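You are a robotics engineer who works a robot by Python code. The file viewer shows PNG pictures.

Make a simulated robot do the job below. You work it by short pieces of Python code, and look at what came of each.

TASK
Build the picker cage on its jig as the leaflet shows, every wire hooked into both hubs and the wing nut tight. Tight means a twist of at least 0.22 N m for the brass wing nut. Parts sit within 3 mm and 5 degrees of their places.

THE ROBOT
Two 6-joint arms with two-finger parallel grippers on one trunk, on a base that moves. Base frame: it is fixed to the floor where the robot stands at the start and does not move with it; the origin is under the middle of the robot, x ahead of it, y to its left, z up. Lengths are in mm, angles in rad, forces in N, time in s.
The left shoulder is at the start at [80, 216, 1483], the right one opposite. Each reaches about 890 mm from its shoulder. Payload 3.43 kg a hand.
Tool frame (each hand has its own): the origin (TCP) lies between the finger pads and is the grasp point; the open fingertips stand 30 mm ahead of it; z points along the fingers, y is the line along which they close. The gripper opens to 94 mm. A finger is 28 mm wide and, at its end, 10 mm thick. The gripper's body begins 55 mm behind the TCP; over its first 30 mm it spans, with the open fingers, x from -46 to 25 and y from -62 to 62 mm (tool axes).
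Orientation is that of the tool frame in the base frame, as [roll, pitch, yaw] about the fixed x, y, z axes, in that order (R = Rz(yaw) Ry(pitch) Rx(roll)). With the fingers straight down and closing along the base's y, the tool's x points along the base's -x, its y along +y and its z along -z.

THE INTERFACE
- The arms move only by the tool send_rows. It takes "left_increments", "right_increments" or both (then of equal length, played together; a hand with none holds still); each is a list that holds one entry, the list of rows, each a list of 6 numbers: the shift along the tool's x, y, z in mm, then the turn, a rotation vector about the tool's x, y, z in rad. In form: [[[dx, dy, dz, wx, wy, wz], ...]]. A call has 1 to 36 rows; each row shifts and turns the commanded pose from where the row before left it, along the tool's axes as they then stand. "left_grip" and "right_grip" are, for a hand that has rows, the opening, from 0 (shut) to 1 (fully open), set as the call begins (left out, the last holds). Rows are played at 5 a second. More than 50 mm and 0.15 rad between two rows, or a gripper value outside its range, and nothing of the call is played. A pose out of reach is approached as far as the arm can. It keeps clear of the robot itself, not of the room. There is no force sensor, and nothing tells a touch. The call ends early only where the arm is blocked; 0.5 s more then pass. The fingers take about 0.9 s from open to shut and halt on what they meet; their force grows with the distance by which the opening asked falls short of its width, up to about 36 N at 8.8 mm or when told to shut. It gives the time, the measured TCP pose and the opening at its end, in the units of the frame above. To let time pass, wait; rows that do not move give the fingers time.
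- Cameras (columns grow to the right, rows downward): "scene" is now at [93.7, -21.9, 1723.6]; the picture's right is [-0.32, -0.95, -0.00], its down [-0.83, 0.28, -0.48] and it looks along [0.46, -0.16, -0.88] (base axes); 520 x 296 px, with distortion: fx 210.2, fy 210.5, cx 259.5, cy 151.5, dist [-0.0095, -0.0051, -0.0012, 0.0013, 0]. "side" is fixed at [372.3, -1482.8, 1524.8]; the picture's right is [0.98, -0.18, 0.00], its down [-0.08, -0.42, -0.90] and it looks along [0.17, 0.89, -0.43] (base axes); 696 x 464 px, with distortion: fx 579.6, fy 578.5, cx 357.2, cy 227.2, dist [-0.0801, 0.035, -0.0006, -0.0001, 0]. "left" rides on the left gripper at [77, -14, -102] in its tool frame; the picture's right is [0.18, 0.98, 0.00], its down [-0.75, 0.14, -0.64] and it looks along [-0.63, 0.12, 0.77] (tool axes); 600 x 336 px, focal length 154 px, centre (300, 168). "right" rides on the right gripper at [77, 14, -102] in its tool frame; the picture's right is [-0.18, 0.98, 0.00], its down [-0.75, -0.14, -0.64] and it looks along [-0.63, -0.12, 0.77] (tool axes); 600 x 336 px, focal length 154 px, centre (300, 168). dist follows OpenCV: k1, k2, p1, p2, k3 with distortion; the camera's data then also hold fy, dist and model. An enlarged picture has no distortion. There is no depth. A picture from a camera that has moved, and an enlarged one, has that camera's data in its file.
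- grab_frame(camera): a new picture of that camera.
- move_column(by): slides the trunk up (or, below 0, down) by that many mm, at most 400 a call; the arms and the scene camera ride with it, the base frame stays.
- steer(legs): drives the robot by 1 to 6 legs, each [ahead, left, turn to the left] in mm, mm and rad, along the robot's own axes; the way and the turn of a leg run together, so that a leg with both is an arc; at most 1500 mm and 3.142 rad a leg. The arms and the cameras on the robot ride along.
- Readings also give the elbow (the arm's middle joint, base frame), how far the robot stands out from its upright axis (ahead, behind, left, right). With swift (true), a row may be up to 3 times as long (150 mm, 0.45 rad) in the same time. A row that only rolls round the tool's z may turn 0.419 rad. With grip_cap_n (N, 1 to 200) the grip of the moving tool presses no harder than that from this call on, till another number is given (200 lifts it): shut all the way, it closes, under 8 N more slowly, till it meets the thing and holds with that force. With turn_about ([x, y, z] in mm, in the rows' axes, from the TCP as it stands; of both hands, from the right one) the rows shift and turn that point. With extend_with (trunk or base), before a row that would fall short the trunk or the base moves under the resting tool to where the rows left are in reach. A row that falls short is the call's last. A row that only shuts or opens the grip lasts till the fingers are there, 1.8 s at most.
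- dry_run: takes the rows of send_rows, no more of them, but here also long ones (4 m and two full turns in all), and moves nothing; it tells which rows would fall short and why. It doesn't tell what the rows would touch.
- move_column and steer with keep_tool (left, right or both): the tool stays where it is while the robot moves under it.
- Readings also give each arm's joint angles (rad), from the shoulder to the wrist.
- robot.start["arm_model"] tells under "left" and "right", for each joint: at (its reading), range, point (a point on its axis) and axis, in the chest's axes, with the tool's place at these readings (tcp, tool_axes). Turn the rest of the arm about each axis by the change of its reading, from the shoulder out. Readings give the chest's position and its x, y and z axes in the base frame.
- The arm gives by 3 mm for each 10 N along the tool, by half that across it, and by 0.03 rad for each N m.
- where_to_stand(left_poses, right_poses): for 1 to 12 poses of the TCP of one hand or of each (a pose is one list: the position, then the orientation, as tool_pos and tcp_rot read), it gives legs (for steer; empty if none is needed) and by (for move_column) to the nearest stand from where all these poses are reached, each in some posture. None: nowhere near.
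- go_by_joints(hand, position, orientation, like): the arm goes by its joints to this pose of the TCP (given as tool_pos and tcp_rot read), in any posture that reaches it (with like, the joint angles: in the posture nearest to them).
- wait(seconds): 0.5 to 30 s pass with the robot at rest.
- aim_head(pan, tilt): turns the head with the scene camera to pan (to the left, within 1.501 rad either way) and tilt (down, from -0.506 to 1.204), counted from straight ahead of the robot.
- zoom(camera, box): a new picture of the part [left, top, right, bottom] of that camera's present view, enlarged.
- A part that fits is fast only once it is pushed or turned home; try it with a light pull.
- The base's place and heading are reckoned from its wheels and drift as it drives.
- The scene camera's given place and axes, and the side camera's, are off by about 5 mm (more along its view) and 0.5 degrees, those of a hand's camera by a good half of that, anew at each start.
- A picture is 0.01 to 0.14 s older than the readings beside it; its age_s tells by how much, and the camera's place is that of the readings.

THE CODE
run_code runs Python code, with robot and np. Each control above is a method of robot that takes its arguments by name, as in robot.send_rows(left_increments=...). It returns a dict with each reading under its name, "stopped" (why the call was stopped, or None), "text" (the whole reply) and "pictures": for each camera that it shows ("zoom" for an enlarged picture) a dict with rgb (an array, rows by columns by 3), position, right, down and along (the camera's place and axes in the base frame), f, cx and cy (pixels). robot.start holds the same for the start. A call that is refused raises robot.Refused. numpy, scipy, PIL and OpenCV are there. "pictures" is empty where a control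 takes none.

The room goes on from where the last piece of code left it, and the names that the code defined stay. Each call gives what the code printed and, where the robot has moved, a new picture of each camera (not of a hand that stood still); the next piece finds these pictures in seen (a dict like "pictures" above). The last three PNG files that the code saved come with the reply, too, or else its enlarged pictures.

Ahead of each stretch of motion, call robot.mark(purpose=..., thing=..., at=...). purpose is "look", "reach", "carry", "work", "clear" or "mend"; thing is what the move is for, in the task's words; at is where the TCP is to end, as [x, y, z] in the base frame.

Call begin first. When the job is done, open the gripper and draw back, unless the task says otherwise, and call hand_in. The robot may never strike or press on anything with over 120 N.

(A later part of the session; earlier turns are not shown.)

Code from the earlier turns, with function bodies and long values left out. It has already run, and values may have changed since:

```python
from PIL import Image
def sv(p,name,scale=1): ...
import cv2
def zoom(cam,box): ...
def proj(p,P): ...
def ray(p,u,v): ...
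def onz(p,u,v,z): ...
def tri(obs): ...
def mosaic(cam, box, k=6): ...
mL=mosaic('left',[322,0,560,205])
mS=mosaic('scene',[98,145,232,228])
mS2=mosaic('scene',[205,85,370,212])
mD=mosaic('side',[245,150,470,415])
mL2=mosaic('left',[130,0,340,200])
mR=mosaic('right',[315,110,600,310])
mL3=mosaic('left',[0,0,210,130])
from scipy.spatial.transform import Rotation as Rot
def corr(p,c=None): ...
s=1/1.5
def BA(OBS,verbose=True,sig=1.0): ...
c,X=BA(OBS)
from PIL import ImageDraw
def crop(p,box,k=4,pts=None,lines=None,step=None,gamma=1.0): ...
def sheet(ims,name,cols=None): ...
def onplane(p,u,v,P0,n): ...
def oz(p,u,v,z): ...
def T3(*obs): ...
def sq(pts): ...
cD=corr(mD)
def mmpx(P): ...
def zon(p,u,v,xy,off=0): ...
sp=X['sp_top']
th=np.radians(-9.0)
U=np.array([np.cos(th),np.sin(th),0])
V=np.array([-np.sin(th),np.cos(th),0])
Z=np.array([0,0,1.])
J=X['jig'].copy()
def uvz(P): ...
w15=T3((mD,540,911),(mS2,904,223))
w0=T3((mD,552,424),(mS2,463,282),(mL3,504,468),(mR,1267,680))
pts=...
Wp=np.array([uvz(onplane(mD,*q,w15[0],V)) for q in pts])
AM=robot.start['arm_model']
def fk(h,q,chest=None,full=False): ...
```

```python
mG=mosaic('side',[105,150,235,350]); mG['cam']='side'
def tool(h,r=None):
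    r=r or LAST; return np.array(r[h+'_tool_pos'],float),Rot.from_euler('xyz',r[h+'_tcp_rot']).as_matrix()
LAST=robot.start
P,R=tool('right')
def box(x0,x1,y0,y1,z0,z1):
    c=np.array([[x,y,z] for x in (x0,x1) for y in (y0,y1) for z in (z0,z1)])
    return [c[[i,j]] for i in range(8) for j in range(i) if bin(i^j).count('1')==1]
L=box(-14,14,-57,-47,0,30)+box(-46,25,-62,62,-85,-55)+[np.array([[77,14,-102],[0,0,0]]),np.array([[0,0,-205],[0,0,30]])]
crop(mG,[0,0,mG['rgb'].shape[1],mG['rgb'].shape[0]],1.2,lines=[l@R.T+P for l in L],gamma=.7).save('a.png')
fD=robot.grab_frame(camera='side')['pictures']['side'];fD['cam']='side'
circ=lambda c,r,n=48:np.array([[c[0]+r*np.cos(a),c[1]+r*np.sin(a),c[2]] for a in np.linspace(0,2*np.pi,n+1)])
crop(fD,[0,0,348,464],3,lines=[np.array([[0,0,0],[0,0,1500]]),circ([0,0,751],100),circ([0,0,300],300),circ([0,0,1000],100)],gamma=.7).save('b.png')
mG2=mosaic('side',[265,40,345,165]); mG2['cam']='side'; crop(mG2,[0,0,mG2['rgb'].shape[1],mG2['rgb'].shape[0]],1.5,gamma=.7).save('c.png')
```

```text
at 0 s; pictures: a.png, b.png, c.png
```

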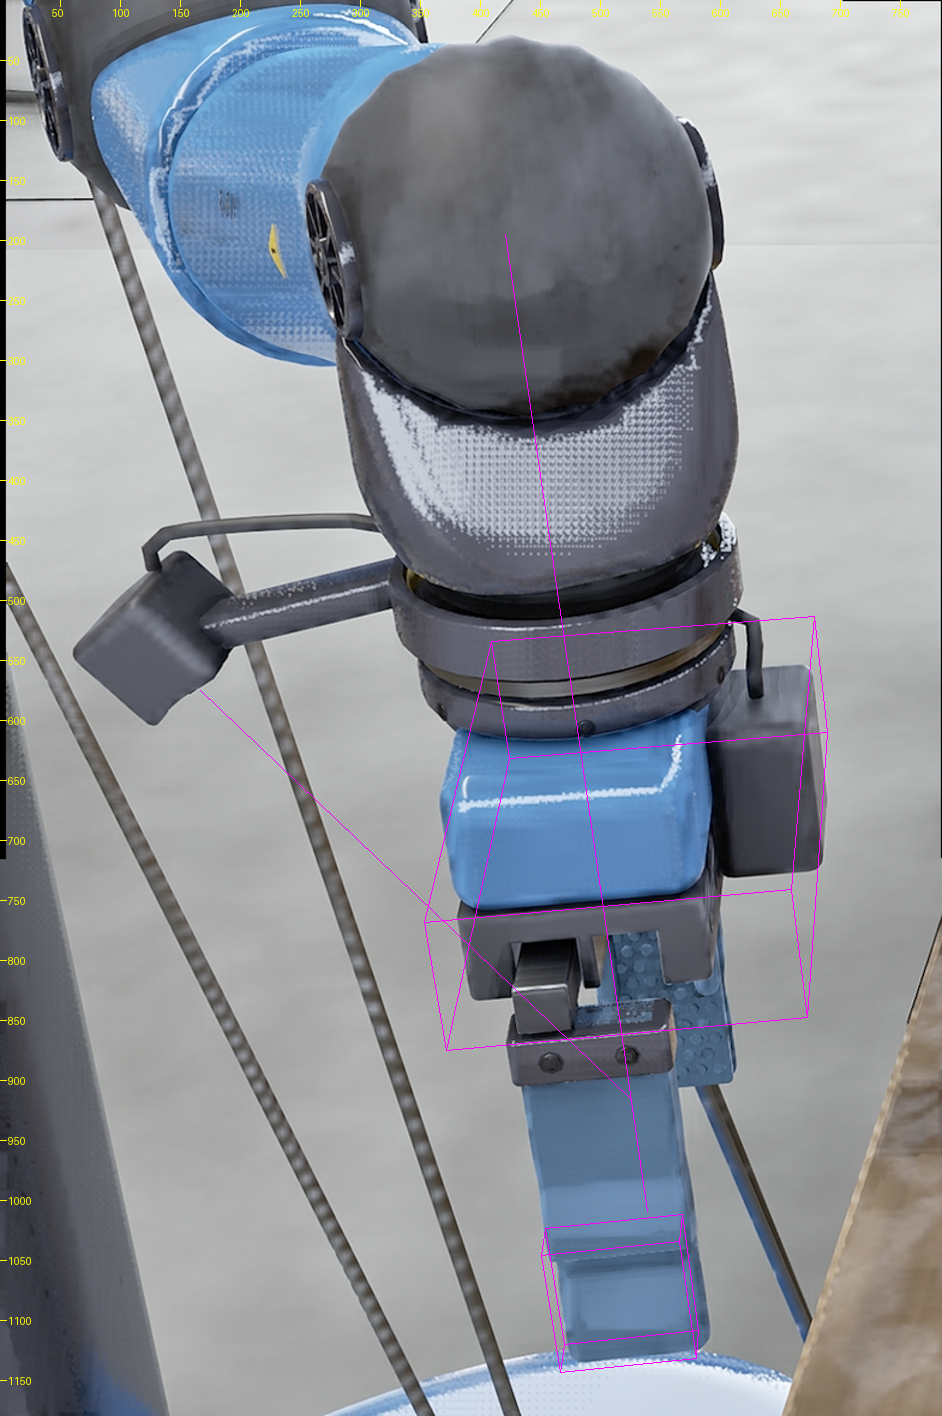

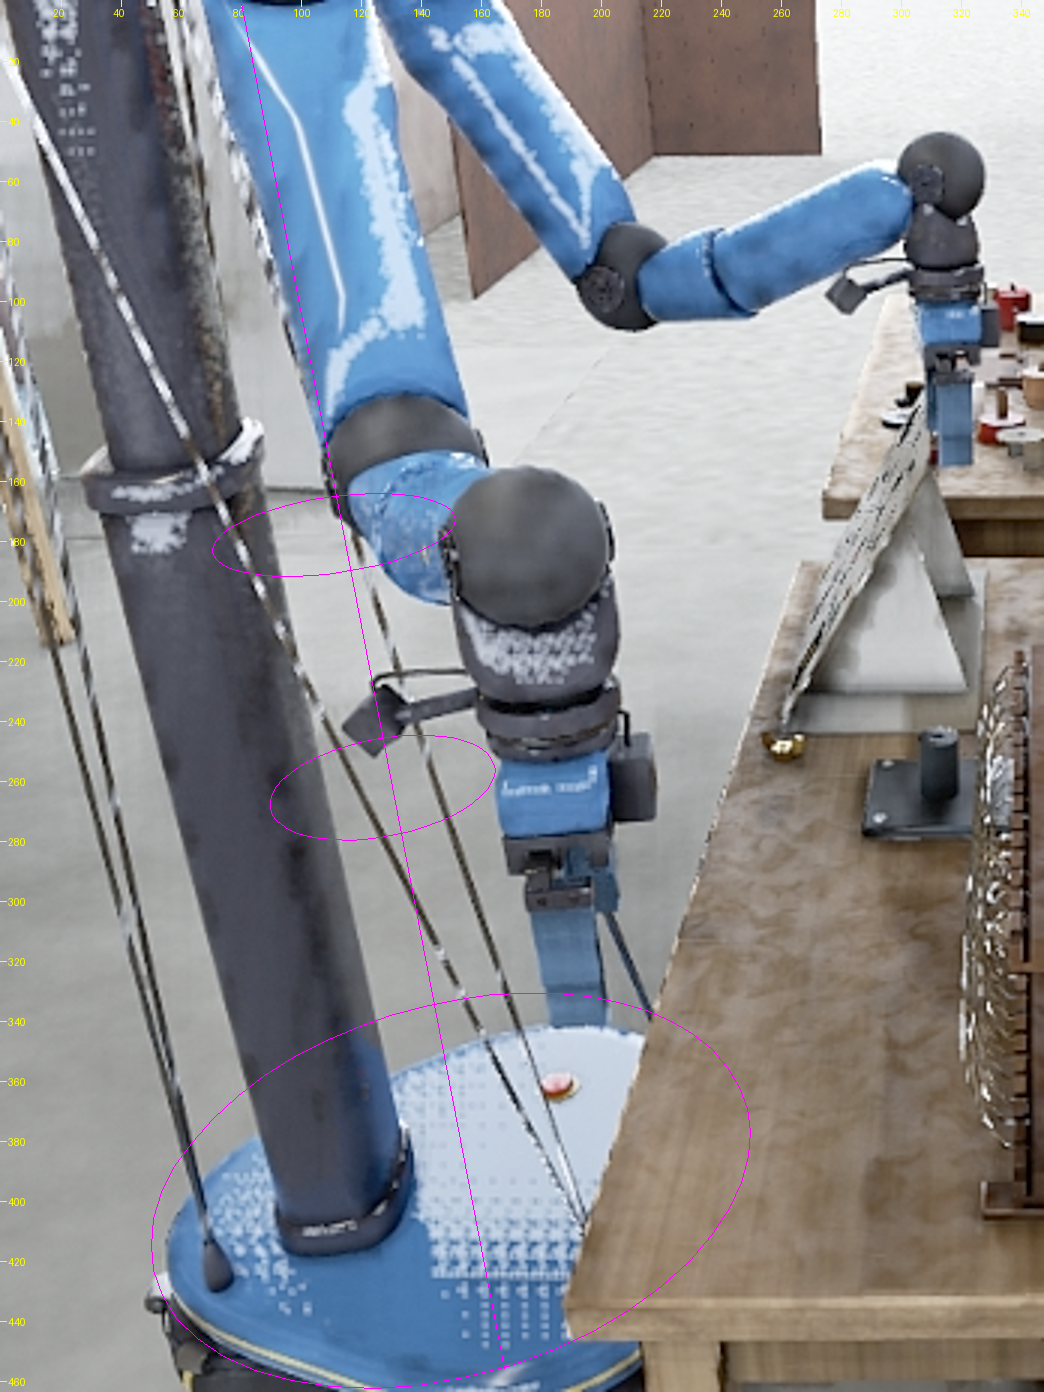

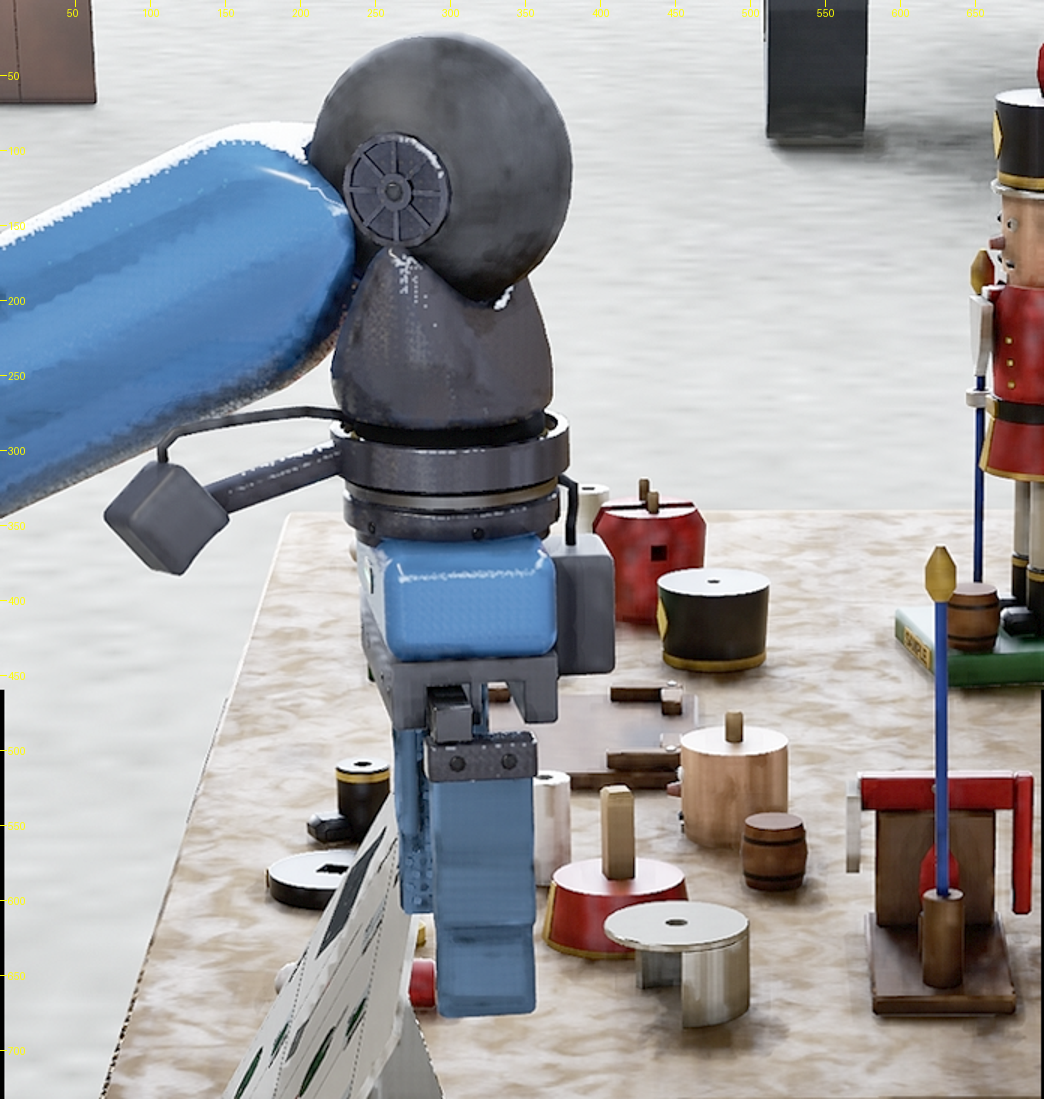

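```python
def ori(psi,phi):
    a,b=np.radians(psi),np.radians(phi)
    z=np.array([np.cos(b)*np.cos(a),np.cos(b)*np.sin(a),-np.sin(b)]);y=np.array([-np.sin(a),np.cos(a),0]);return np.array([np.cross(y,z),y,z]).T
IDX=[0,1,3,4,5,6]
def ik(h,P,R,chest,q0=None):
    q=np.array(q0 if q0 is not None else AM[h]['at'],float)
    ax0=np.array(AM[h]['axis']);pt0=np.array(AM[h]['point'])
    for it in range(60):
        Rr=np.eye(3);t=np.zeros(3);A=[];Pp=[]
        for i in IDX:
            a=ax0[i]/np.linalg.norm(ax0[i]);A.append(Rr@a);Pp.append(Rr@pt0[i]+t)
            Ri=cv2.Rodrigues(a*(q[i]-AM[h]['at'][i]))[0];t=Rr@(pt0[i]-Ri@pt0[i])+t;Rr=Rr@Ri
        p=Rr@np.array(AM[h]['tcp'])+t;Rt=Rr@np.array(AM[h]['tool_axes']).T
        e=np.r_[(P-np.array(chest)-p)/300,Rot.from_matrix(R@Rt.T).as_rotvec()]
        if np.linalg.norm(e)<3e-4: break
        Jm=np.array([np.r_[np.cross(a,p-b)/300,a] for a,b in zip(A,Pp)]).T
        dq=Jm.T@np.linalg.solve(Jm@Jm.T+1e-3*np.eye(6),e); dq*=min(1,.35/np.abs(dq).max()); q[IDX]+=dq
    rg=np.array(AM[h]['range']);mg=np.minimum(q-rg[:,0],rg[:,1]-q)[IDX]
    return q,(mg.min() if np.linalg.norm(e)<3e-3 else -9),IDX[int(mg.argmin())]+1
def seed(h,P,chest):
    sh=np.array(chest)+[80,216 if h=='left' else -216,0];a=np.arctan2(P[1]-sh[1],P[0]-sh[0])
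    q=np.array(AM[h]['at']);q[0]=a if h=='left' else -a;q[5]=-1.3;q[6]=-q[0];return q
def chk(name,h,P,psi,phi,chest,d=0):
    R=ori(psi,phi);P=np.array(P,float)-R[:,2]*d
    q,m,j=ik(h,P,R,chest,seed(h,P,chest));el=fk(h,q,chest,True)[2]
    print(f'{name:14s}{h[0]} m={m:.2f} j{j}',q,'elbow',el[3].round(),'wrist',el[5].round())
for ch in ([200,0,1482],[200,0,1420]):
    print(ch)
    chk('spindle pick','right',[719,-177,880],-9,45,ch,15)
    chk('spindle up','right',[719,-177,950],-9,45,ch,15)
    chk('spindle jig','right',[505,-122,880],-9,45,ch,15)
    chk('hubA pick','right',[865,-104,772],9,45,ch,18)
    chk('hubA top','right',[505,-122,1095],-9,45,ch,18)
    chk('hubA low','right',[505,-122,845],-9,45,ch,18)
    chk('sleeve pick','left',[879,28,870],-17,40,ch,15)
    chk('sleeve top','left',[505,-122,1190],-50,40,ch,15)
    chk('sleeve pick','right',[879,28,870],20,40,ch,15)
    chk('sleeve top','right',[505,-122,1190],20,40,ch,15)
    chk('hubB pick','left',[732,281,760],23,70,ch,22)
    chk('hubB pick','left',[732,281,760],-67,60,ch,22)
    chk('hubB top','left',[505,-122,1080],-9,70,ch,22)
    chk('hubB top','left',[505,-122,1080],-99,60,ch,22)
    chk('cap pick','left',[799,101,757],-10,70,ch,25)
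for ch in ([0,0,1482],[0,0,1505],[-50,0,1505]):
    print(ch)
    for a in (0,90,180,270): chk('wire %d'%a,'right',[505+62*np.cos(np.radians(a)),-122+62*np.sin(np.radians(a)),1015],0,90,ch)
    chk('rack0','right',[520,-282,935],-9,90,ch);chk('rack15','right',[465,-622,935],-9,90,ch)
    chk('nut top','left',[505,-122,1095],0,90,ch);chk('nut pick','left',[369,-9,785],0,90,ch)
```

```text
[200, 0, 1482]
spindle pick  r m=0.99 j4 [-0.22 -0.15  0.    1.57 -0.4  -0.72  0.58] elbow [ 264. -219. 1118.] wrist [ 565. -153. 1036.]
spindle up    r m=0.74 j4 [-0.22 -0.18  0.    1.82 -0.33 -0.92  0.47] elbow [ 253. -221. 1119.] wrist [ 565. -153. 1106.]
spindle jig   r m=0.60 j2 [-1.02 -0.55  0.    1.86 -0.82 -1.11  1.49] elbow [ 197. -351. 1154.] wrist [ 351.  -98. 1036.]
hubA pick     r m=-9.00 j4 [-0.2   0.57  0.    0.22 -1.27 -0.03  1.3 ] elbow [ 502. -171. 1197.] wrist [ 697. -131.  947.]
hubA top      r m=-0.00 j4 [-1.04 -0.58  0.    2.57 -0.72 -1.62  1.02] elbow [ 194. -361. 1159.] wrist [ 349.  -97. 1253.]
hubA low      r m=0.63 j2 [-1.04 -0.52  0.    1.73 -0.86 -1.06  1.58] elbow [ 205. -342. 1149.] wrist [ 349.  -97. 1003.]
sleeve pick   l m=0.74 j4 [-0.31  0.41  0.    0.77 -0.02 -0.31  0.03] elbow [ 450.  162. 1165.] wrist [ 718.   77. 1011.]
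sleeve top    l m=0.05 j4 [-1.06 -0.1   0.    2.52 -0.14 -1.55  0.12] elbow [ 280.  215. 1118.] wrist [ 397.    7. 1331.]
sleeve pick   r m=0.57 j4 [-0.4   0.51  0.    0.61 -0.16 -0.25  0.18] elbow [ 473. -134. 1184.] wrist [ 721.  -30. 1011.]
sleeve top    r m=-0.31 j4 [-0.49 -0.71  0.    2.88 -0.11 -1.31  0.12] elbow [  97. -313. 1182.] wrist [ 347. -180. 1331.]
hubB pick     l m=0.93 j4 [ 0.09  0.19  0.    0.97 -0.14 -0.83  0.39] elbow [ 385.  225. 1134.] wrist [661. 251. 973.]
hubB pick     l m=-9.00 j4 [ 0.39  0.61  0.    0.18  0.68 -0.91 -2.02] elbow [ 500.  307. 1207.] wrist [686. 384. 958.]
hubB top      l m=-0.00 j6 [-1.14  0.13  0.    2.1  -0.32 -2.01  0.82] elbow [ 315.  139. 1128.] wrist [ 428. -110. 1293.]
hubB top      l m=0.15 j6 [-0.75  0.04  0.    2.15  0.45 -1.85 -0.78] elbow [ 318.  180. 1122.] wrist [ 523.  -10. 1277.]
cap pick      l m=0.35 j4 [-0.23  0.55  0.    0.39 -0.03 -0.59  0.07] elbow [ 494.  167. 1192.] wrist [721. 115. 973.]
[200, 0, 1420]
spindle pick  r m=0.77 j4 [-0.22 -0.17  0.    1.79 -0.34 -0.9   0.48] elbow [ 254. -221. 1057.] wrist [ 565. -153. 1036.]
spindle up    r m=0.56 j4 [-0.22 -0.17  0.    2.01 -0.29 -1.11  0.4 ] elbow [ 257. -221. 1057.] wrist [ 565. -153. 1106.]
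spindle jig   r m=0.48 j4 [-1.03 -0.6   0.    2.08 -0.77 -1.23  1.35] elbow [ 189. -365. 1101.] wrist [ 351.  -98. 1036.]
hubA pick     r m=0.74 j4 [-0.2   0.37  0.    0.77 -0.08 -0.36  0.11] elbow [ 441. -183. 1095.] wrist [ 709. -129.  930.]
hubA top      r m=-0.16 j4 [-1.04 -0.47  0.    2.73 -0.75 -1.82  0.84] elbow [ 213. -330. 1081.] wrist [ 349.  -97. 1253.]
hubA low      r m=0.57 j2 [-1.04 -0.58  0.    1.97 -0.79 -1.18  1.43] elbow [ 194. -361. 1097.] wrist [ 349.  -97. 1003.]
sleeve pick   l m=1.09 j4 [-0.31  0.32  0.    1.13 -0.01 -0.57  0.02] elbow [ 422.  171. 1088.] wrist [ 718.   77. 1011.]
sleeve top    l m=-0.04 j4 [-1.06  0.08  0.    2.61 -0.15 -1.82  0.08] elbow [ 313.  157. 1062.] wrist [ 397.    7. 1331.]
sleeve pick   r m=0.99 j4 [-0.4   0.39  0.    1.02 -0.07 -0.54  0.1 ] elbow [ 437. -149. 1098.] wrist [ 721.  -30. 1011.]
sleeve top    r m=-0.48 j4 [-0.49 -0.42  0.    3.04 -0.11 -1.75  0.07] elbow [ 179. -269. 1074.] wrist [ 347. -180. 1331.]
hubB pick     l m=0.94 j6 [ 0.09  0.11  0.    1.29 -0.12 -1.07  0.35] elbow [ 355.  223. 1064.] wrist [661. 251. 973.]
hubB pick     l m=0.71 j6 [ 0.39  0.32  0.    0.94  0.55 -1.3  -1.72] elbow [ 419.  274. 1088.] wrist [688. 385. 957.]
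hubB top      l m=-0.19 j6 [-1.14  0.24  0.    2.19 -0.36 -2.2   0.74] elbow [ 331.  104. 1077.] wrist [ 428. -110. 1293.]
hubB top      l m=-0.03 j6 [-0.75  0.15  0.    2.25  0.48 -2.04 -0.68] elbow [ 346.  155. 1067.] wrist [ 523.  -10. 1277.]
cap pick      l m=0.93 j4 [-0.23  0.34  0.    0.97 -0.02 -0.96  0.06] elbow [ 432.  181. 1091.] wrist [722. 115. 973.]
[0, 0, 1482]
wire 0        r m=0.15 j6 [-0.19  0.42  0.    1.44  0.   -1.86  0.19] elbow [ 258. -181. 1166.] wrist [ 567. -122. 1220.]
wire 90       r m=0.09 j6 [-0.35  0.3   0.    1.62  0.   -1.92  0.35] elbow [ 213. -167. 1147.] wrist [ 505.  -60. 1220.]
wire 180      r m=0.02 j6 [-0.25  0.09  0.    1.9   0.   -1.99  0.25] elbow [ 148. -198. 1125.] wrist [ 443. -122. 1220.]
wire 270      r m=0.06 j6 [-0.07  0.23  0.    1.72  0.   -1.95  0.07] elbow [ 197. -207. 1137.] wrist [ 505. -184. 1220.]
rack0         r m=0.32 j6 [ 0.15  0.25  0.    1.44  0.   -1.69  0.01] elbow [ 204. -234. 1140.] wrist [ 520. -282. 1140.]
rack15        r m=0.56 j6 [ 0.81  0.65  0.    0.79  0.   -1.44 -0.66] elbow [ 252. -397. 1217.] wrist [ 465. -622. 1140.]
nut top       l m=0.02 j6 [-0.67  0.61  0.    1.38 -0.   -1.99  0.67] elbow [ 266.   68. 1206.] wrist [ 505. -122. 1300.]
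nut pick      l m=0.76 j6 [-0.66  0.11  0.    1.14 -0.   -1.25  0.66] elbow [ 141.  169. 1126.] wrist [369.  -9. 990.]
[0, 0, 1505]
wire 0        r m=0.22 j6 [-0.19  0.41  0.    1.38  0.   -1.79  0.19] elbow [ 255. -182. 1187.] wrist [ 567. -122. 1220.]
wire 90       r m=0.16 j6 [-0.35  0.28  0.    1.57  0.   -1.85  0.35] elbow [ 209. -168. 1168.] wrist [ 505.  -60. 1220.]
wire 180      r m=0.09 j6 [-0.25  0.07  0.    1.84  0.   -1.92  0.25] elbow [ 142. -200. 1147.] wrist [ 443. -122. 1220.]
wire 270      r m=0.13 j6 [-0.07  0.21  0.    1.67  0.   -1.88  0.07] elbow [ 192. -207. 1159.] wrist [ 505. -184. 1220.]
rack0         r m=0.39 j6 [ 0.15  0.25  0.    1.36  0.   -1.61  0.01] elbow [ 205. -234. 1164.] wrist [ 520. -282. 1140.]
rack15        r m=0.61 j4 [ 0.81  0.69  0.    0.64  0.   -1.34 -0.66] elbow [ 259. -404. 1250.] wrist [ 465. -622. 1140.]
nut top       l m=0.08 j6 [-0.67  0.59  0.    1.33 -0.   -1.92  0.67] elbow [ 262.   71. 1225.] wrist [ 505. -122. 1300.]
nut pick      l m=0.85 j6 [-0.66  0.15  0.    1.   -0.   -1.15  0.66] elbow [ 152.  160. 1152.] wrist [369.  -9. 990.]
[-50, 0, 1505]
wire 0        r m=0.32 j6 [-0.17  0.57  0.    1.12  0.   -1.69  0.17] elbow [ 252. -177. 1219.] wrist [ 567. -122. 1220.]
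wire 90       r m=0.23 j6 [-0.32  0.42  0.    1.36  0.   -1.78  0.32] elbow [ 203. -159. 1190.] wrist [ 505.  -60. 1220.]
wire 180      r m=0.13 j6 [-0.22  0.21  0.    1.68  0.   -1.88  0.22] elbow [ 137. -191. 1158.] wrist [ 443. -122. 1220.]
wire 270      r m=0.19 j6 [-0.07  0.35  0.    1.47  0.   -1.82  0.07] elbow [ 189. -205. 1178.] wrist [ 505. -184. 1220.]
rack0         r m=0.47 j6 [ 0.13  0.41  0.    1.13  0.   -1.54  0.02] elbow [ 207. -239. 1188.] wrist [ 520. -282. 1140.]
rack15        r m=-9.00 j4 [ 0.75  1.03  0.   -0.01  0.   -1.01 -0.59] elbow [ 270. -440. 1349.] wrist [ 453. -611. 1150.]
nut top       l m=0.18 j6 [-0.62  0.72  0.    1.1  -0.   -1.82  0.62] elbow [ 247.   62. 1257.] wrist [ 505. -122. 1300.]
nut pick      l m=0.75 j4 [-0.59  0.3   0.    0.79 -0.   -1.09  0.59] elbow [ 149.  137. 1170.] wrist [369.  -9. 990.]
at 0 s; pictures: none, as the robot has not moved
```

```python
def Rz(a): c,s_=np.cos(a),np.sin(a);return np.array([[c,-s_,0],[s_,c,0],[0,0,1]])
def Ry(a): c,s_=np.cos(a),np.sin(a);return np.array([[c,0,s_],[0,1,0],[-s_,0,c]])
R0=ori(0,90);L1,L2,O1,O2=364.4,319.7,np.radians(5.85),np.radians(6.63)
RG=np.array(AM['left']['range'])
def aik(h,P,R,ch,hd=0.):
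    sg=1 if h=='left' else -1;Rb=Rz(hd);sh=np.array(ch,float)+Rb@[79.7,sg*215.7,0]
    W=P-205*R[:,2];w=Rb.T@(W-sh);az=np.arctan2(w[1],w[0]);r=np.hypot(w[0],w[1]);D=np.hypot(r,w[2])
    if D>L1+L2-.5 or D<200: return None
    al=np.arccos((L1*L1+D*D-L2*L2)/(2*L1*D));be=np.arccos((L2*L2+D*D-L1*L1)/(2*L2*D));g=np.arctan2(r,-w[2])
    q2=g-al-O1;q24=g+be+O2
    M=(Rb@Rz(az)@Ry(-q24)).T@R@R0.T
    b=np.arccos(np.clip(M[2,2],-1,1));a=np.arctan2(M[1,2],M[0,2]);c_=np.arctan2(M[2,1],-M[2,0])
    q=np.array([sg*az,q2,0,q24-q2,sg*a,-b,sg*c_])
    e=Rb@np.array([np.cos(az),np.sin(az),0]);El=sh+L1*(e*np.sin(g-al)-Z*np.cos(g-al));f=e*np.sin(q24)-Z*np.cos(q24)
    return q,sh,El,W-215*f,W
def qmargin(q): return np.minimum(q-RG[:,0],RG[:,1]-q)[IDX].min()
def seg(a,b,r,n): return np.c_[np.linspace(a,b,n),np.full(n,r)]
def gripspheres(h,op=94,fingers=True):
    cy=-14 if h=='left' else 14
    S=[[0,0,-205,48],[0,0,-165,42],[0,0,-130,40],[88,cy,-113,22],[60,cy,-122,10],[-32,0,-92,17],[-32,0,-108,17]]
    S+=[[x,y,z,14] for x in (-11,11) for y in (-46,-23,0,23,46) for z in (-69,-95)]
    if fingers: S+=[[x,s_*(op/2+(5 if z>5 else 9)),z,(5 if z>5 else 9)] for x in (-9,9) for s_ in (-1,1) for z in (25,12,-5,-25,-45)]
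    return np.array(S,float)
def spheres(h,P,R,sol,op=94,fingers=True):
    q,sh,El,F,W=sol;G=gripspheres(h,op,fingers);G[:,:3]=G[:,:3]@R.T+P
    return np.vstack([seg(sh,El,58,8),seg(El,F,45,3),seg(F,W,43,8),G])
def sd_box(p,lo,hi):
    q=np.maximum(np.array(lo)-p,p-np.array(hi));return np.linalg.norm(np.maximum(q,0),axis=1)+np.minimum(q.max(1),0)
def sd_cyl(p,c,r,z0,z1):
    a=np.hypot(p[:,0]-c[0],p[:,1]-c[1])-r;b=np.maximum(z0-p[:,2],p[:,2]-z1);return np.hypot(np.maximum(a,0),np.maximum(b,0))+np.minimum(np.maximum(a,b),0)
def clear(S,obs):
    p=S[:,:3];t=(p-[J[0],J[1],0])@np.array([U,V,Z]).T;D={}
    D['table']=sd_box(t,[-198,-720,700],[415,590,751]);D['wall']=440-t[:,0]
    D['rack']=np.minimum(sd_box(t,[68,-532,751],[115,-128,964]),sd_box(t,[38,-503,775],[70,-152,945]))
    a=np.radians(61);n=np.array([-np.sin(a),0,np.cos(a)]);sl=np.array([np.cos(a),0,np.sin(a)]);o=t-[-29,0,991]
    D['leaf']=np.minimum(sd_box(np.c_[o@sl,t[:,1],o@n],[-275,135,-4],[38,562,0]),sd_box(t,[-60,190,751],[25,510,900]))
    D['stand']=sd_cyl(p,X['sp_top'],18,751,816);D['jig']=sd_cyl(p,J,18,751,818)
    if 'sp0' in obs: D['sp0']=sd_cyl(p,X['sp_top'],7,751,1052)
    if 'sp1' in obs: D['sp1']=sd_cyl(p,J,7,751,1055)
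    if 'sl0' in obs: D['sl0']=sd_cyl(p,X['sleeve'],13,751,902)
    if 'cage' in obs: D['cage']=sd_cyl(p,J,64,830,1026)
    D={k:(v-S[:,3]).min() for k,v in D.items()};k=min(D,key=D.get);return D[k],k
def evalpose(h,C,psi,phi,d,ch,hd,obs,op=94):
    R=ori(psi,phi);P=np.array(C,float)-R[:,2]*d;sol=aik(h,P,R,ch,hd)
    if sol is None: return -99,None
    S=spheres(h,P,R,sol,op,False);c,k=clear(S[:23],obs);m=min(qmargin(sol[0]),sol[0][3]-.3)
    return min(c,m*250),(round(m,2),round(c),k)
print(aik('left',*tool('left'),robot.start['chest position'])[0],aik('right',*tool('right'),robot.start['chest position'])[0])
HS=[1505,1480,1450,1420,1390]
def best(h,C,psi,phi,d,b,obs,hs=HS):
    return max([(*evalpose(h,C,psi,phi,d,[b[0],b[1],z],b[2],obs),z) for z in hs],key=lambda r:r[0])
def task(h,b,pick,obs0,places,dpsis,phis,d,psis):
    o=[]
    for phi in phis:
        for psi in psis:
            a=best(h,pick,psi,phi,d,b,obs0)
            if a[0]<0: continue
            for dp in dpsis:
                c=best(h,places,psi+dp,phi,d,b,[],[1505,1480])
                o.append((round(min(a[0],c[0])),psi,psi+dp,phi,a[1:],c[1:]))
    return max(o,key=lambda r:r[0]) if o else None
import time;t0=time.time()
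for b in ([190,-60,0],[190,0,0],[190,60,0],[210,120,0],[190,0,.2],[190,0,-.16]):
    print(b)
    print(' hubA R',task('right',b,[865,-104,772],['sp1','sl0'],[505,-122,1090],[-18,72],[45,50],18,range(-30,61,10)))
    for h in ('left','right'): print(' sleeve',h,task(h,b,[879,28,815],['sp1'],[505,-122,1130],range(-60,61,20),[35,45],15,range(-50,61,20)))
    print(' hubB L',task('left',b,[732,281,760],['sp1'],[505,-122,1066],[-32.6,57.4,-122.6],[70,80,90],26,range(-120,90,20)))
    print(' cap L',task('left',b,[799,101,755],['sp1'],[600,-50,1000],[0],[60,75,90],27,range(-90,60,30)))
print(time.time()-t0)
```

```text
[-0.47  0.49  0.    1.52 -0.   -2.    0.46] [ 1.21  0.48  0.    1.38  0.   -1.86 -1.21]
[190, -60, 0]
 hubA R (21, 10, -8, 45, ((np.float64(0.53), 21, 'stand'), 1390), ((np.float64(0.18), 191, 'leaf'), 1505))
 sleeve left (22, -50, -110, 45, ((np.float64(0.16), 22, 'leaf'), 1420), ((np.float64(0.09), 115, 'leaf'), 1505))
 sleeve right None
 hubB L (11, 80, -42.599999999999994, 70, ((np.float64(0.23), 11, 'leaf'), 1480), ((np.float64(0.2), 170, 'leaf'), 1505))
 cap L (18, 30, 30, 75, ((np.float64(0.23), 18, 'leaf'), 1450), ((np.float64(0.17), 120, 'leaf'), 1505))
[190, 0, 0]
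 hubA R (7, 50, 32, 45, ((np.float64(0.24), 11, 'stand'), 1390), ((np.float64(0.03), 226, 'rack'), 1505))
 sleeve left (20, -10, -70, 45, ((np.float64(0.11), 20, 'leaf'), 1450), ((np.float64(0.25), 132, 'leaf'), 1505))
 sleeve right (17, -10, -30, 35, ((np.float64(0.11), 17, 'sp1'), 1390), ((np.float64(0.1), 158, 'leaf'), 1505))
 hubB L (13, -120, -62.6, 70, ((np.float64(0.05), 21, 'leaf'), 1420), ((np.float64(0.21), 145, 'leaf'), 1505))
 cap L (22, -90, -90, 90, ((np.float64(0.24), 27, 'leaf'), 1390), ((np.float64(0.09), 111, 'leaf'), 1505))
[190, 60, 0]
 hubA R (16, -30, -48, 50, ((np.float64(0.08), 17, 'sp1'), 1420), ((np.float64(0.06), 128, 'leaf'), 1505))
 sleeve left None
 sleeve right (4, -10, -30, 35, ((np.float64(0.15), 4, 'leaf'), 1420), ((np.float64(0.07), 158, 'leaf'), 1505))
 hubB L (20, 60, -62.599999999999994, 80, ((np.float64(0.1), 24, 'leaf'), 1505), ((np.float64(0.08), 162, 'leaf'), 1505))
 cap L (26, -90, -90, 75, ((np.float64(0.14), 26, 'leaf'), 1390), ((np.float64(0.28), 85, 'leaf'), 1505))
[210, 120, 0]
 hubA R (21, -30, 42, 50, ((np.float64(0.08), 42, 'sp1'), 1450), ((np.float64(0.09), 220, 'rack'), 1505))
 sleeve left (10, -30, -90, 45, ((np.float64(0.15), 10, 'leaf'), 1420), ((np.float64(0.55), 115, 'leaf'), 1505))
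 sleeve right (18, 10, -50, 35, ((np.float64(0.82), 19, 'leaf'), 1390), ((np.float64(0.07), 124, 'leaf'), 1505))
 hubB L (21, -120, -62.6, 80, ((np.float64(0.23), 21, 'leaf'), 1480), ((np.float64(0.14), 162, 'leaf'), 1505))
 cap L (23, -90, -90, 75, ((np.float64(0.2), 23, 'leaf'), 1390), ((np.float64(0.33), 85, 'leaf'), 1505))
[190, 0, 0.2]
 hubA R (15, 0, 72, 50, ((np.float64(0.06), 16, 'sp1'), 1480), ((np.float64(0.08), 178, 'rack'), 1505))
 sleeve left None
 sleeve right (2, -10, -10, 35, ((np.float64(0.35), 7, 'sp1'), 1420), ((np.float64(0.01), 193, 'leaf'), 1505))
 hubB L (14, 80, -42.599999999999994, 80, ((np.float64(0.11), 14, 'leaf'), 1450), ((np.float64(0.06), 177, 'leaf'), 1505))
 cap L (11, 30, 30, 75, ((np.float64(0.07), 11, 'leaf'), 1390), ((np.float64(0.22), 120, 'leaf'), 1505))
[190, 0, -0.16]
 hubA R None
 sleeve left (31, -30, -90, 45, ((np.float64(0.12), 35, 'leaf'), 1480), ((np.float64(0.24), 115, 'leaf'), 1505))
 sleeve right (4, 30, -30, 45, ((np.float64(0.01), 12, 'sp1'), 1390), ((np.float64(0.12), 174, 'leaf'), 1505))
 hubB L (17, -120, -62.6, 70, ((np.float64(0.07), 34, 'leaf'), 1450), ((np.float64(0.21), 145, 'leaf'), 1505))
 cap L (27, -90, -90, 60, ((np.float64(0.15), 27, 'leaf'), 1420), ((np.float64(0.37), 54, 'leaf'), 1505))
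1.991117238998413
at 0 s; pictures: none, as the robot has not moved
```

```python
def plane(p,a,b):
    o,d1=ray(corr(p),*a);_,d2=ray(corr(p),*b);n=np.cross(d1,d2);n/=np.linalg.norm(n);return n,n@o
n1,k1=plane(fD,(12,33),(195,408));n2,k2=plane(fD,(119,180),(196,410));n2=n2*[1,-1,1]
for z in (300,600,750,1000,1300): print(z,np.linalg.solve([n1[:2],n2[:2]],[k1-n1[2]*z,k2-n2[2]*z]))
m=mosaic('side',[170,280,286,464]);m['cam']='side';m2=mosaic('right',[290,0,600,110],3);m2['cam']='right'
sheet([crop(m,[0,0,m['rgb'].shape[1],m['rgb'].shape[0]],.8,gamma=.7),crop(m2,[0,0,m2['rgb'].shape[1],m2['rgb'].shape[0]],1,gamma=.7)],'a.png')
```

```text
300 [ 98.16 -18.6 ]
600 [ 46.33 -68.56]
750 [ 20.41 -93.54]
1000 [ -22.78 -135.17]
1300 [ -74.61 -185.13]
at 0 s; pictures: a.png
```

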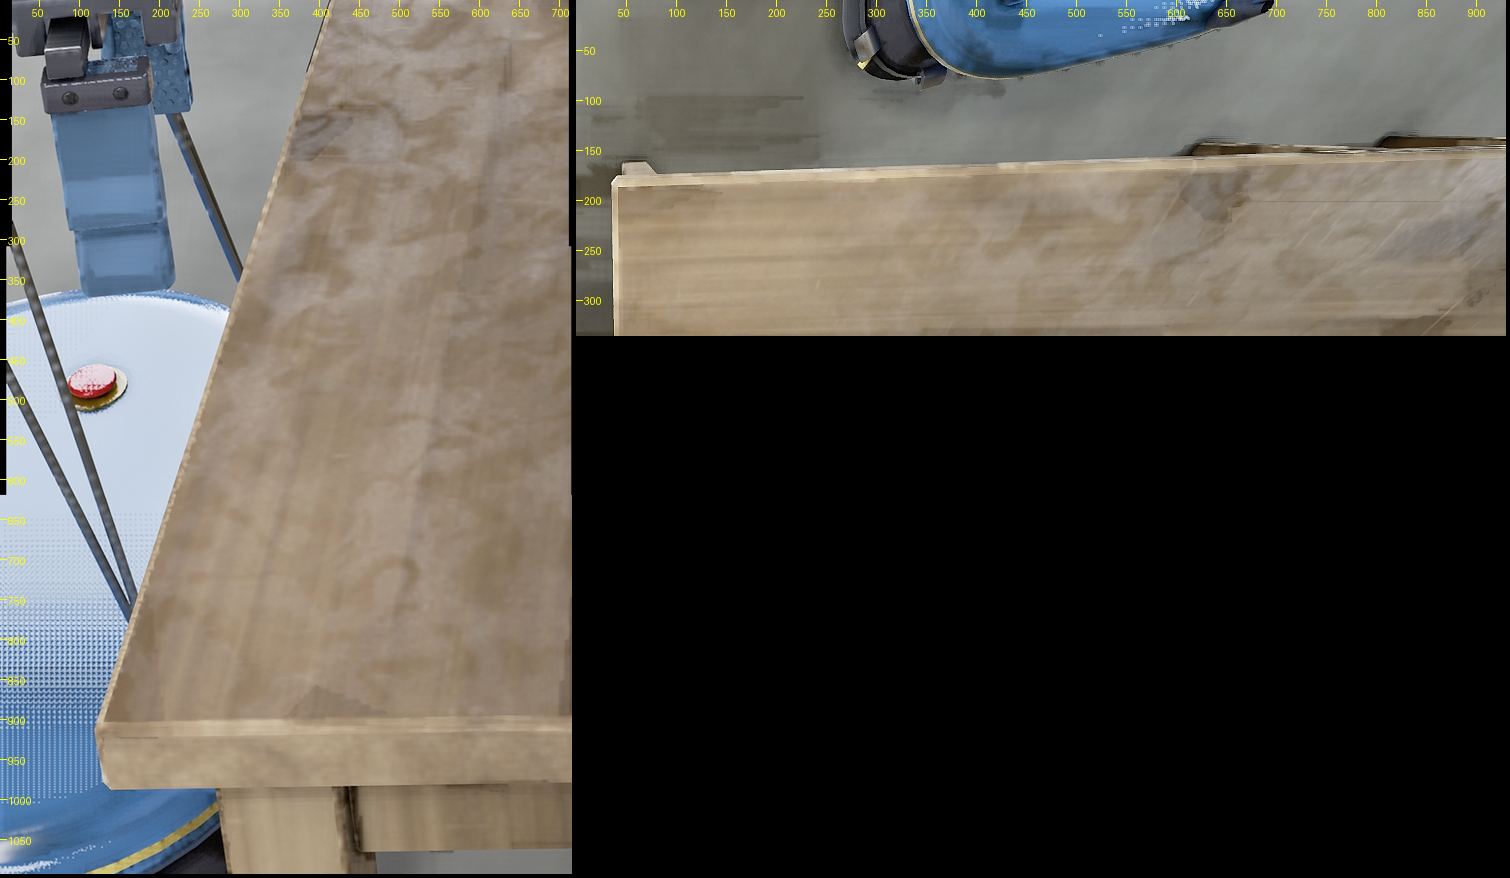

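```python
n1,k1=plane(fD,(12,33),(195,408));n2,k2=plane(fD,(119,180),(196,410));n3,k3=plane(m,(219/.8,115/.8),(301/.8,278/.8));n3=n3*[1,-1,1]
for nn,kk in ((n1,k1),(n2,k2)):
    print([ (z,np.linalg.solve([nn[:2],n3[:2]],[kk-nn[2]*z,k3-n3[2]*z]).round()) for z in (300,600,750,1000,1300,1600)])
print(oz(m2,380,78,200),oz(m2,600,38,200),oz(m2,340,88,0),oz(m2,45,162,0),oz(m2,610,152,0),oz(m2,37,178,751))
mm=mosaic('side',[0,0,240,464],3);mm['cam']='side';crop(mm,[0,0,mm['rgb'].shape[1],mm['rgb'].shape[0]],1,gamma=.7).save('a.png')
```

```text
[(300, array([ 208., -301.])), (600, array([ 127., -276.])), (750, array([  87., -264.])), (1000, array([  19., -243.])), (1300, array([ -62., -218.])), (1600, array([-143., -193.]))]
[(300, array([ 199., -332.])), (600, array([ 137., -245.])), (750, array([ 105., -201.])), (1000, array([  53., -128.])), (1300, array([ -9., -41.])), (1600, array([-72.,  46.]))]
[ 230.61 -168.5   200.  ] [243.75 125.18 200.  ] [ 242.28 -125.17    0.  ] [ 249.53 -668.11    0.  ] [437.47 409.42   0.  ] [ 211.04 -684.01  751.  ]
at 0 s; pictures: a.png
```

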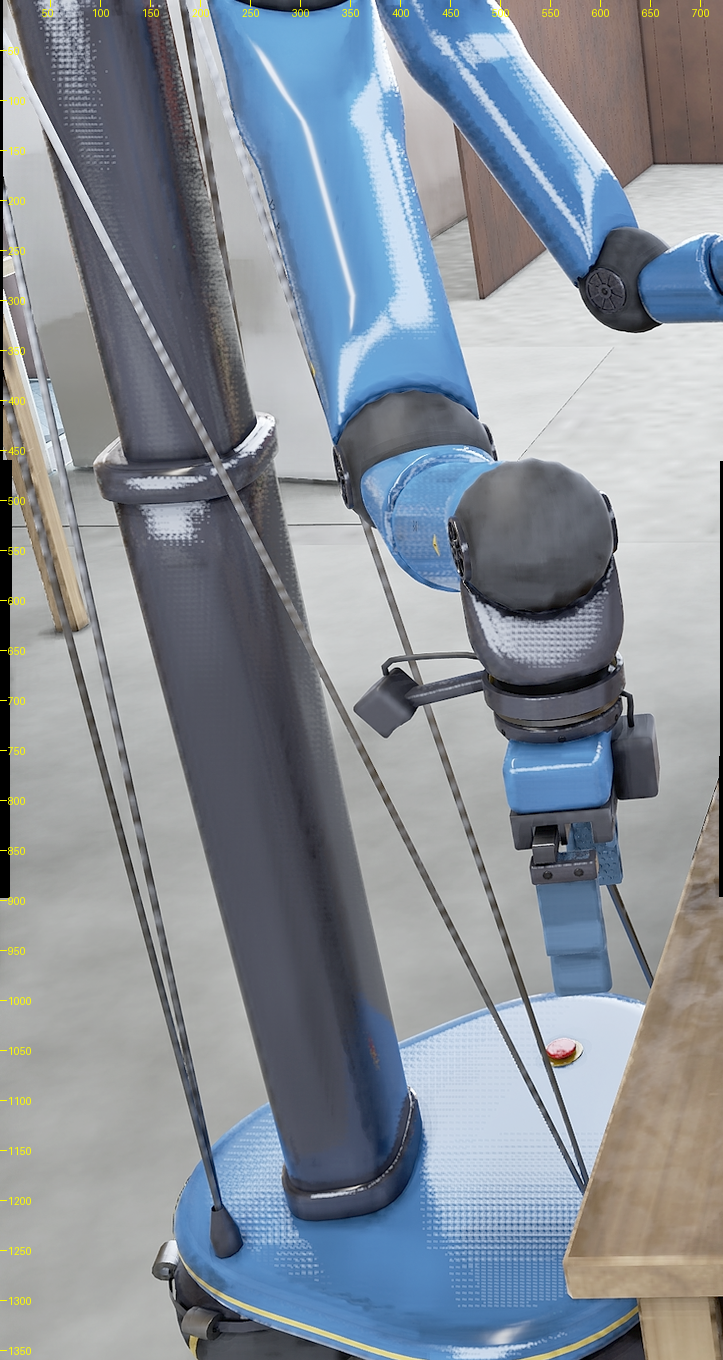

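```python
def W_(u,v,z=0): return np.array([J[0],J[1],0])+U*u+V*v+Z*z
def fm(r): return None if r is None else (r[0],r[1],round(r[2]),r[3],(float(r[4][0][0]),)+r[4][0][1:],r[4][1],(float(r[5][0][0]),)+r[5][0][1:])
HS[:]=[1505,1480,1455,1430,1405,1380,1355]
for v in (-120,-60,0,60,120,180):
    b=[*W_(-338,v)[:2],th];print(v,np.array(b))
    for h in ('left','right'):
        print(' hubA',h,fm(task(h,b,[865,-104,772],['sp1','sl0'],[505,-122,1090],[-18,72,-108],[45,50],18,range(-60,61,10))))
        print(' sleeve',h,fm(task(h,b,[879,28,850],['sp1'],[505,-122,1165],range(-80,81,20),[35,45],15,range(-70,61,10))))
    print(' hubB L',fm(task('left',b,[732,281,760],['sp1'],[505,-122,1066],[-32.6,57.4,-122.6],[60,70,80,90],26,range(-120,90,15))))
    print(' cap L',fm(task('left',b,[799,101,755],['sp1'],[600,-50,1000],[0],[60,75,90],27,range(-90,60,30))))
```

```text
-120 [ 152.27 -188.23   -0.16]
 hubA left (15, 0, -18, 45, (0.76, 20, 'stand'), 1355, (0.06, 187, 'leaf'))
 sleeve left (25, 40, 20, 35, (0.39, 28, 'leaf'), 1430, (0.1, 240, 'leaf'))
 hubA right None
 sleeve right None
 hubB L (19, 75, -48, 70, (0.08, 20, 'leaf'), 1455, (0.11, 163, 'leaf'))
 cap L (33, 30, 30, 75, (0.14, 33, 'leaf'), 1455, (0.24, 120, 'leaf'))
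-60 [ 161.66 -128.96   -0.16]
 hubA left (25, -60, -78, 50, (0.12, 25, 'sl0'), 1380, (0.17, 101, 'leaf'))
 sleeve left (38, 50, 10, 35, (0.24, 41, 'leaf'), 1405, (0.15, 227, 'leaf'))
 hubA right None
 sleeve right None
 hubB L (18, 75, -48, 70, (0.15, 18, 'leaf'), 1480, (0.15, 163, 'leaf'))
 cap L (20, -90, -90, 75, (0.08, 45, 'leaf'), 1405, (0.12, 85, 'leaf'))
0 [171.04 -69.7   -0.16]
 hubA left (25, -60, -78, 50, (0.12, 25, 'sl0'), 1380, (0.21, 101, 'leaf'))
 sleeve left (32, 20, 0, 35, (0.14, 32, 'leaf'), 1480, (0.22, 221, 'leaf'))
 hubA right (21, 10, -8, 45, (0.3, 21, 'stand'), 1355, (0.27, 191, 'leaf'))
 sleeve right (10, 40, -20, 35, (0.14, 10, 'sp1'), 1355, (0.19, 197, 'leaf'))
 hubB L (4, -75, -18, 70, (0.13, 4, 'leaf'), 1455, (0.14, 189, 'leaf'))
 cap L (33, -60, -60, 75, (0.13, 37, 'leaf'), 1455, (0.27, 66, 'leaf'))
60 [180.43 -10.44  -0.16]
 hubA left (12, -30, -48, 50, (0.11, 12, 'leaf'), 1405, (0.24, 145, 'leaf'))
 sleeve left (46, -20, -100, 45, (0.26, 46, 'leaf'), 1505, (0.19, 147, 'leaf'))
 hubA right (2, 10, -8, 50, (0.3, 2, 'sp1'), 1380, (0.14, 195, 'leaf'))
 sleeve right (14, 30, 70, 45, (0.12, 14, 'sp1'), 1405, (0.08, 233, 'rack'))
 hubB L (14, 75, -48, 60, (0.08, 14, 'leaf'), 1505, (0.29, 150, 'leaf'))
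 cap L (38, -90, -90, 75, (0.18, 38, 'leaf'), 1430, (0.21, 85, 'leaf'))
120 [189.81  48.82  -0.16]
 hubA left (21, -60, -78, 50, (0.11, 21, 'leaf'), 1355, (0.37, 101, 'leaf'))
 sleeve left (51, -60, -100, 45, (0.21, 55, 'leaf'), 1455, (0.28, 147, 'leaf'))
 hubA right (11, 50, 32, 45, (0.13, 11, 'stand'), 1355, (0.08, 226, 'rack'))
 sleeve right (24, 0, 60, 35, (0.12, 30, 'leaf'), 1430, (0.1, 222, 'rack'))
 hubB L (19, -120, -63, 70, (0.2, 19, 'leaf'), 1455, (0.22, 145, 'leaf'))
 cap L (34, -90, -90, 75, (0.21, 34, 'leaf'), 1430, (0.25, 85, 'leaf'))
180 [199.2  108.08  -0.16]
 hubA left (4, -40, -58, 45, (0.08, 4, 'leaf'), 1355, (0.48, 120, 'leaf'))
 sleeve left (50, -40, -100, 45, (0.2, 50, 'leaf'), 1480, (0.36, 147, 'leaf'))
 hubA right (20, -40, -58, 50, (0.12, 23, 'sp1'), 1380, (0.08, 113, 'leaf'))
 sleeve right (19, 10, -50, 35, (0.3, 25, 'sp1'), 1455, (0.08, 152, 'leaf'))
 hubB L (23, -120, -63, 80, (0.15, 38, 'leaf'), 1505, (0.09, 154, 'leaf'))
 cap L (33, -90, -90, 75, (0.13, 43, 'leaf'), 1430, (0.3, 85, 'leaf'))
at 0 s; pictures: none, as the robot has not moved
```

```python
import datetime;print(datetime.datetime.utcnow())
print(uvz(T3((mL,42,695),(mS,1045*s,62*s))[0]),uvz(T3((mL,1420,1195),(mS,48*s,205*s))[0]))
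def gripspheres(h,op=94,fingers=True):
    cy=-14 if h=='left' else 14
    S=[[0,0,-205,43],[0,0,-165,39],[0,0,-130,37],[88,cy,-113,20],[60,cy,-122,9],[-31,0,-92,17],[-31,0,-108,17]]
    S+=[[x,y,z,14] for x in (-11,11) for y in (-46,-23,0,23,46) for z in (-69,-95)]
    if fingers: S+=[[x,s_*(op/2+(5 if z>5 else 9)),z,(5 if z>5 else 9)] for x in (-9,9) for s_ in (-1,1) for z in (25,12,-5,-25,-45)]
    return np.array(S,float)
def spheres(h,P,R,sol,op=94,fingers=True):
    q,sh,El,F,W=sol;G=gripspheres(h,op,fingers);G[:,:3]=G[:,:3]@R.T+P
    return np.vstack([seg(sh,El,50,8),seg(El,F,42,4),seg(F,W,39,12),G])
def evalpose(h,C,psi,phi,d,ch,hd,obs,op=94):
    R=ori(psi,phi);P=np.array(C,float)-R[:,2]*d;sol=aik(h,P,R,ch,hd)
    if sol is None: return -99,None
    m=min(qmargin(sol[0]),sol[0][3]-.25)
    if m<.1 or sol[0][5]>-.25: return -98,None
    S=spheres(h,P,R,sol,op,False);c,k=clear(S[:31],obs)
    return c,(round(m,2),round(c),k)
HS[:]=list(range(1505,1330,-20))
t0=time.time()
for v in (-60,-20,20,60,100,140):
    b=[*W_(-338,v)[:2],th];print(v,np.array(b))
    for h in ('left','right'):
        print(' hubA',h,fm(task(h,b,[865,-104,772],['sp1','sl0'],[505,-122,1090],[-18,72],[45,50],18,range(-70,61,7))))
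    print(' sleeve',fm(task('left',b,[879,28,830],['sp1'],[505,-122,1145],range(-40,41,20),[45],15,range(-70,61,10))))
    print(' hubB L',fm(task('left',b,[732,281,760],['sp1'],[505,-122,1066],[-32.6,57.4],[60,70,80],26,range(-130,0,10))))
    print(' hubB L',fm(task('left',b,[732,281,760],['sp1'],[505,-122,1066],[-32.6,-122.6],[60,70,80],26,range(0,100,10))))
print(time.time()-t0)
```

```text
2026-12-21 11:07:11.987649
[ -10.66  138.72 1011.57] [ -12.35  556.48 1017.01]
-60 [ 161.66 -128.96   -0.16]
 hubA left (31, -49, -67, 50, (0.13, 31, 'leaf'), 1405, (0.13, 117, 'leaf'))
 hubA right None
 sleeve (57, 30, 10, 45, (0.11, 57, 'leaf'), 1465, (0.11, 225, 'leaf'))
 hubB L (1, -80, -23, 70, (0.18, 1, 'leaf'), 1405, (0.16, 191, 'leaf'))
 hubB L (33, 90, -33, 70, (0.14, 33, 'leaf'), 1465, (0.15, 186, 'leaf'))
-20 [167.91 -89.46  -0.16]
 hubA left (33, -49, -67, 50, (0.11, 33, 'leaf'), 1405, (0.15, 117, 'leaf'))
 hubA right (27, 7, -11, 50, (0.24, 27, 'sp1'), 1345, (0.3, 192, 'leaf'))
 sleeve (52, -30, -10, 45, (0.14, 52, 'leaf'), 1485, (0.1, 231, 'leaf'))
 hubB L (16, -120, -63, 70, (0.14, 16, 'leaf'), 1385, (0.19, 147, 'leaf'))
 hubB L (20, 80, -43, 60, (0.13, 20, 'leaf'), 1485, (0.16, 160, 'leaf'))
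20 [174.17 -49.95  -0.16]
 hubA left (23, -56, -74, 50, (0.19, 23, 'leaf'), 1385, (0.21, 108, 'leaf'))
 hubA right (14, 7, -11, 50, (0.3, 14, 'sp1'), 1365, (0.23, 192, 'leaf'))
 sleeve (51, 10, -10, 45, (0.14, 51, 'leaf'), 1485, (0.19, 219, 'leaf'))
 hubB L (29, -130, -73, 70, (0.11, 29, 'leaf'), 1405, (0.18, 136, 'leaf'))
 hubB L (26, 90, -33, 70, (0.25, 26, 'leaf'), 1485, (0.18, 186, 'leaf'))
60 [180.43 -10.44  -0.16]
 hubA left (22, -63, -81, 50, (0.18, 22, 'sl0'), 1365, (0.28, 100, 'leaf'))
 hubA right (10, 14, -4, 45, (0.63, 10, 'sp1'), 1345, (0.14, 200, 'leaf'))
 sleeve (51, -70, -110, 45, (0.23, 51, 'leaf'), 1405, (0.13, 131, 'leaf'))
 hubB L (28, -130, -73, 70, (0.16, 28, 'leaf'), 1425, (0.19, 136, 'leaf'))
 hubB L (25, 80, -43, 70, (0.23, 25, 'leaf'), 1505, (0.2, 172, 'leaf'))
100 [186.68  29.07  -0.16]
 hubA left (17, -42, -60, 50, (0.17, 17, 'leaf'), 1385, (0.31, 128, 'leaf'))
Traceback (most recent call last):
  File "code16", line 25, in <module>
    print(' hubA',h,fm(task(h,b,[865,-104,772],['sp1','sl0'],[505,-122,1090],[-18,72],[45,50],18,range(-70,61,7))))
                    ~~^^^^^^^^^^^^^^^^^^^^^^^^^^^^^^^^^^^^^^^^^^^^^^^^^^^^^^^^^^^^^^^^^^^^^^^^^^^^^^^^^^^^^^^^^^^^
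  File "code15", line 3, in fm
    def fm(r): return None if r is None else (r[0],r[1],round(r[2]),r[3],(float(r[4][0][0]),)+r[4][0][1:],r[4][1],(float(r[5][0][0]),)+r[5][0][1:])
                                                                                                                         ~~~~~~~^^^
TypeError: 'NoneType' object is not subscriptable
at 0 s; pictures: none, as the robot has not moved
```

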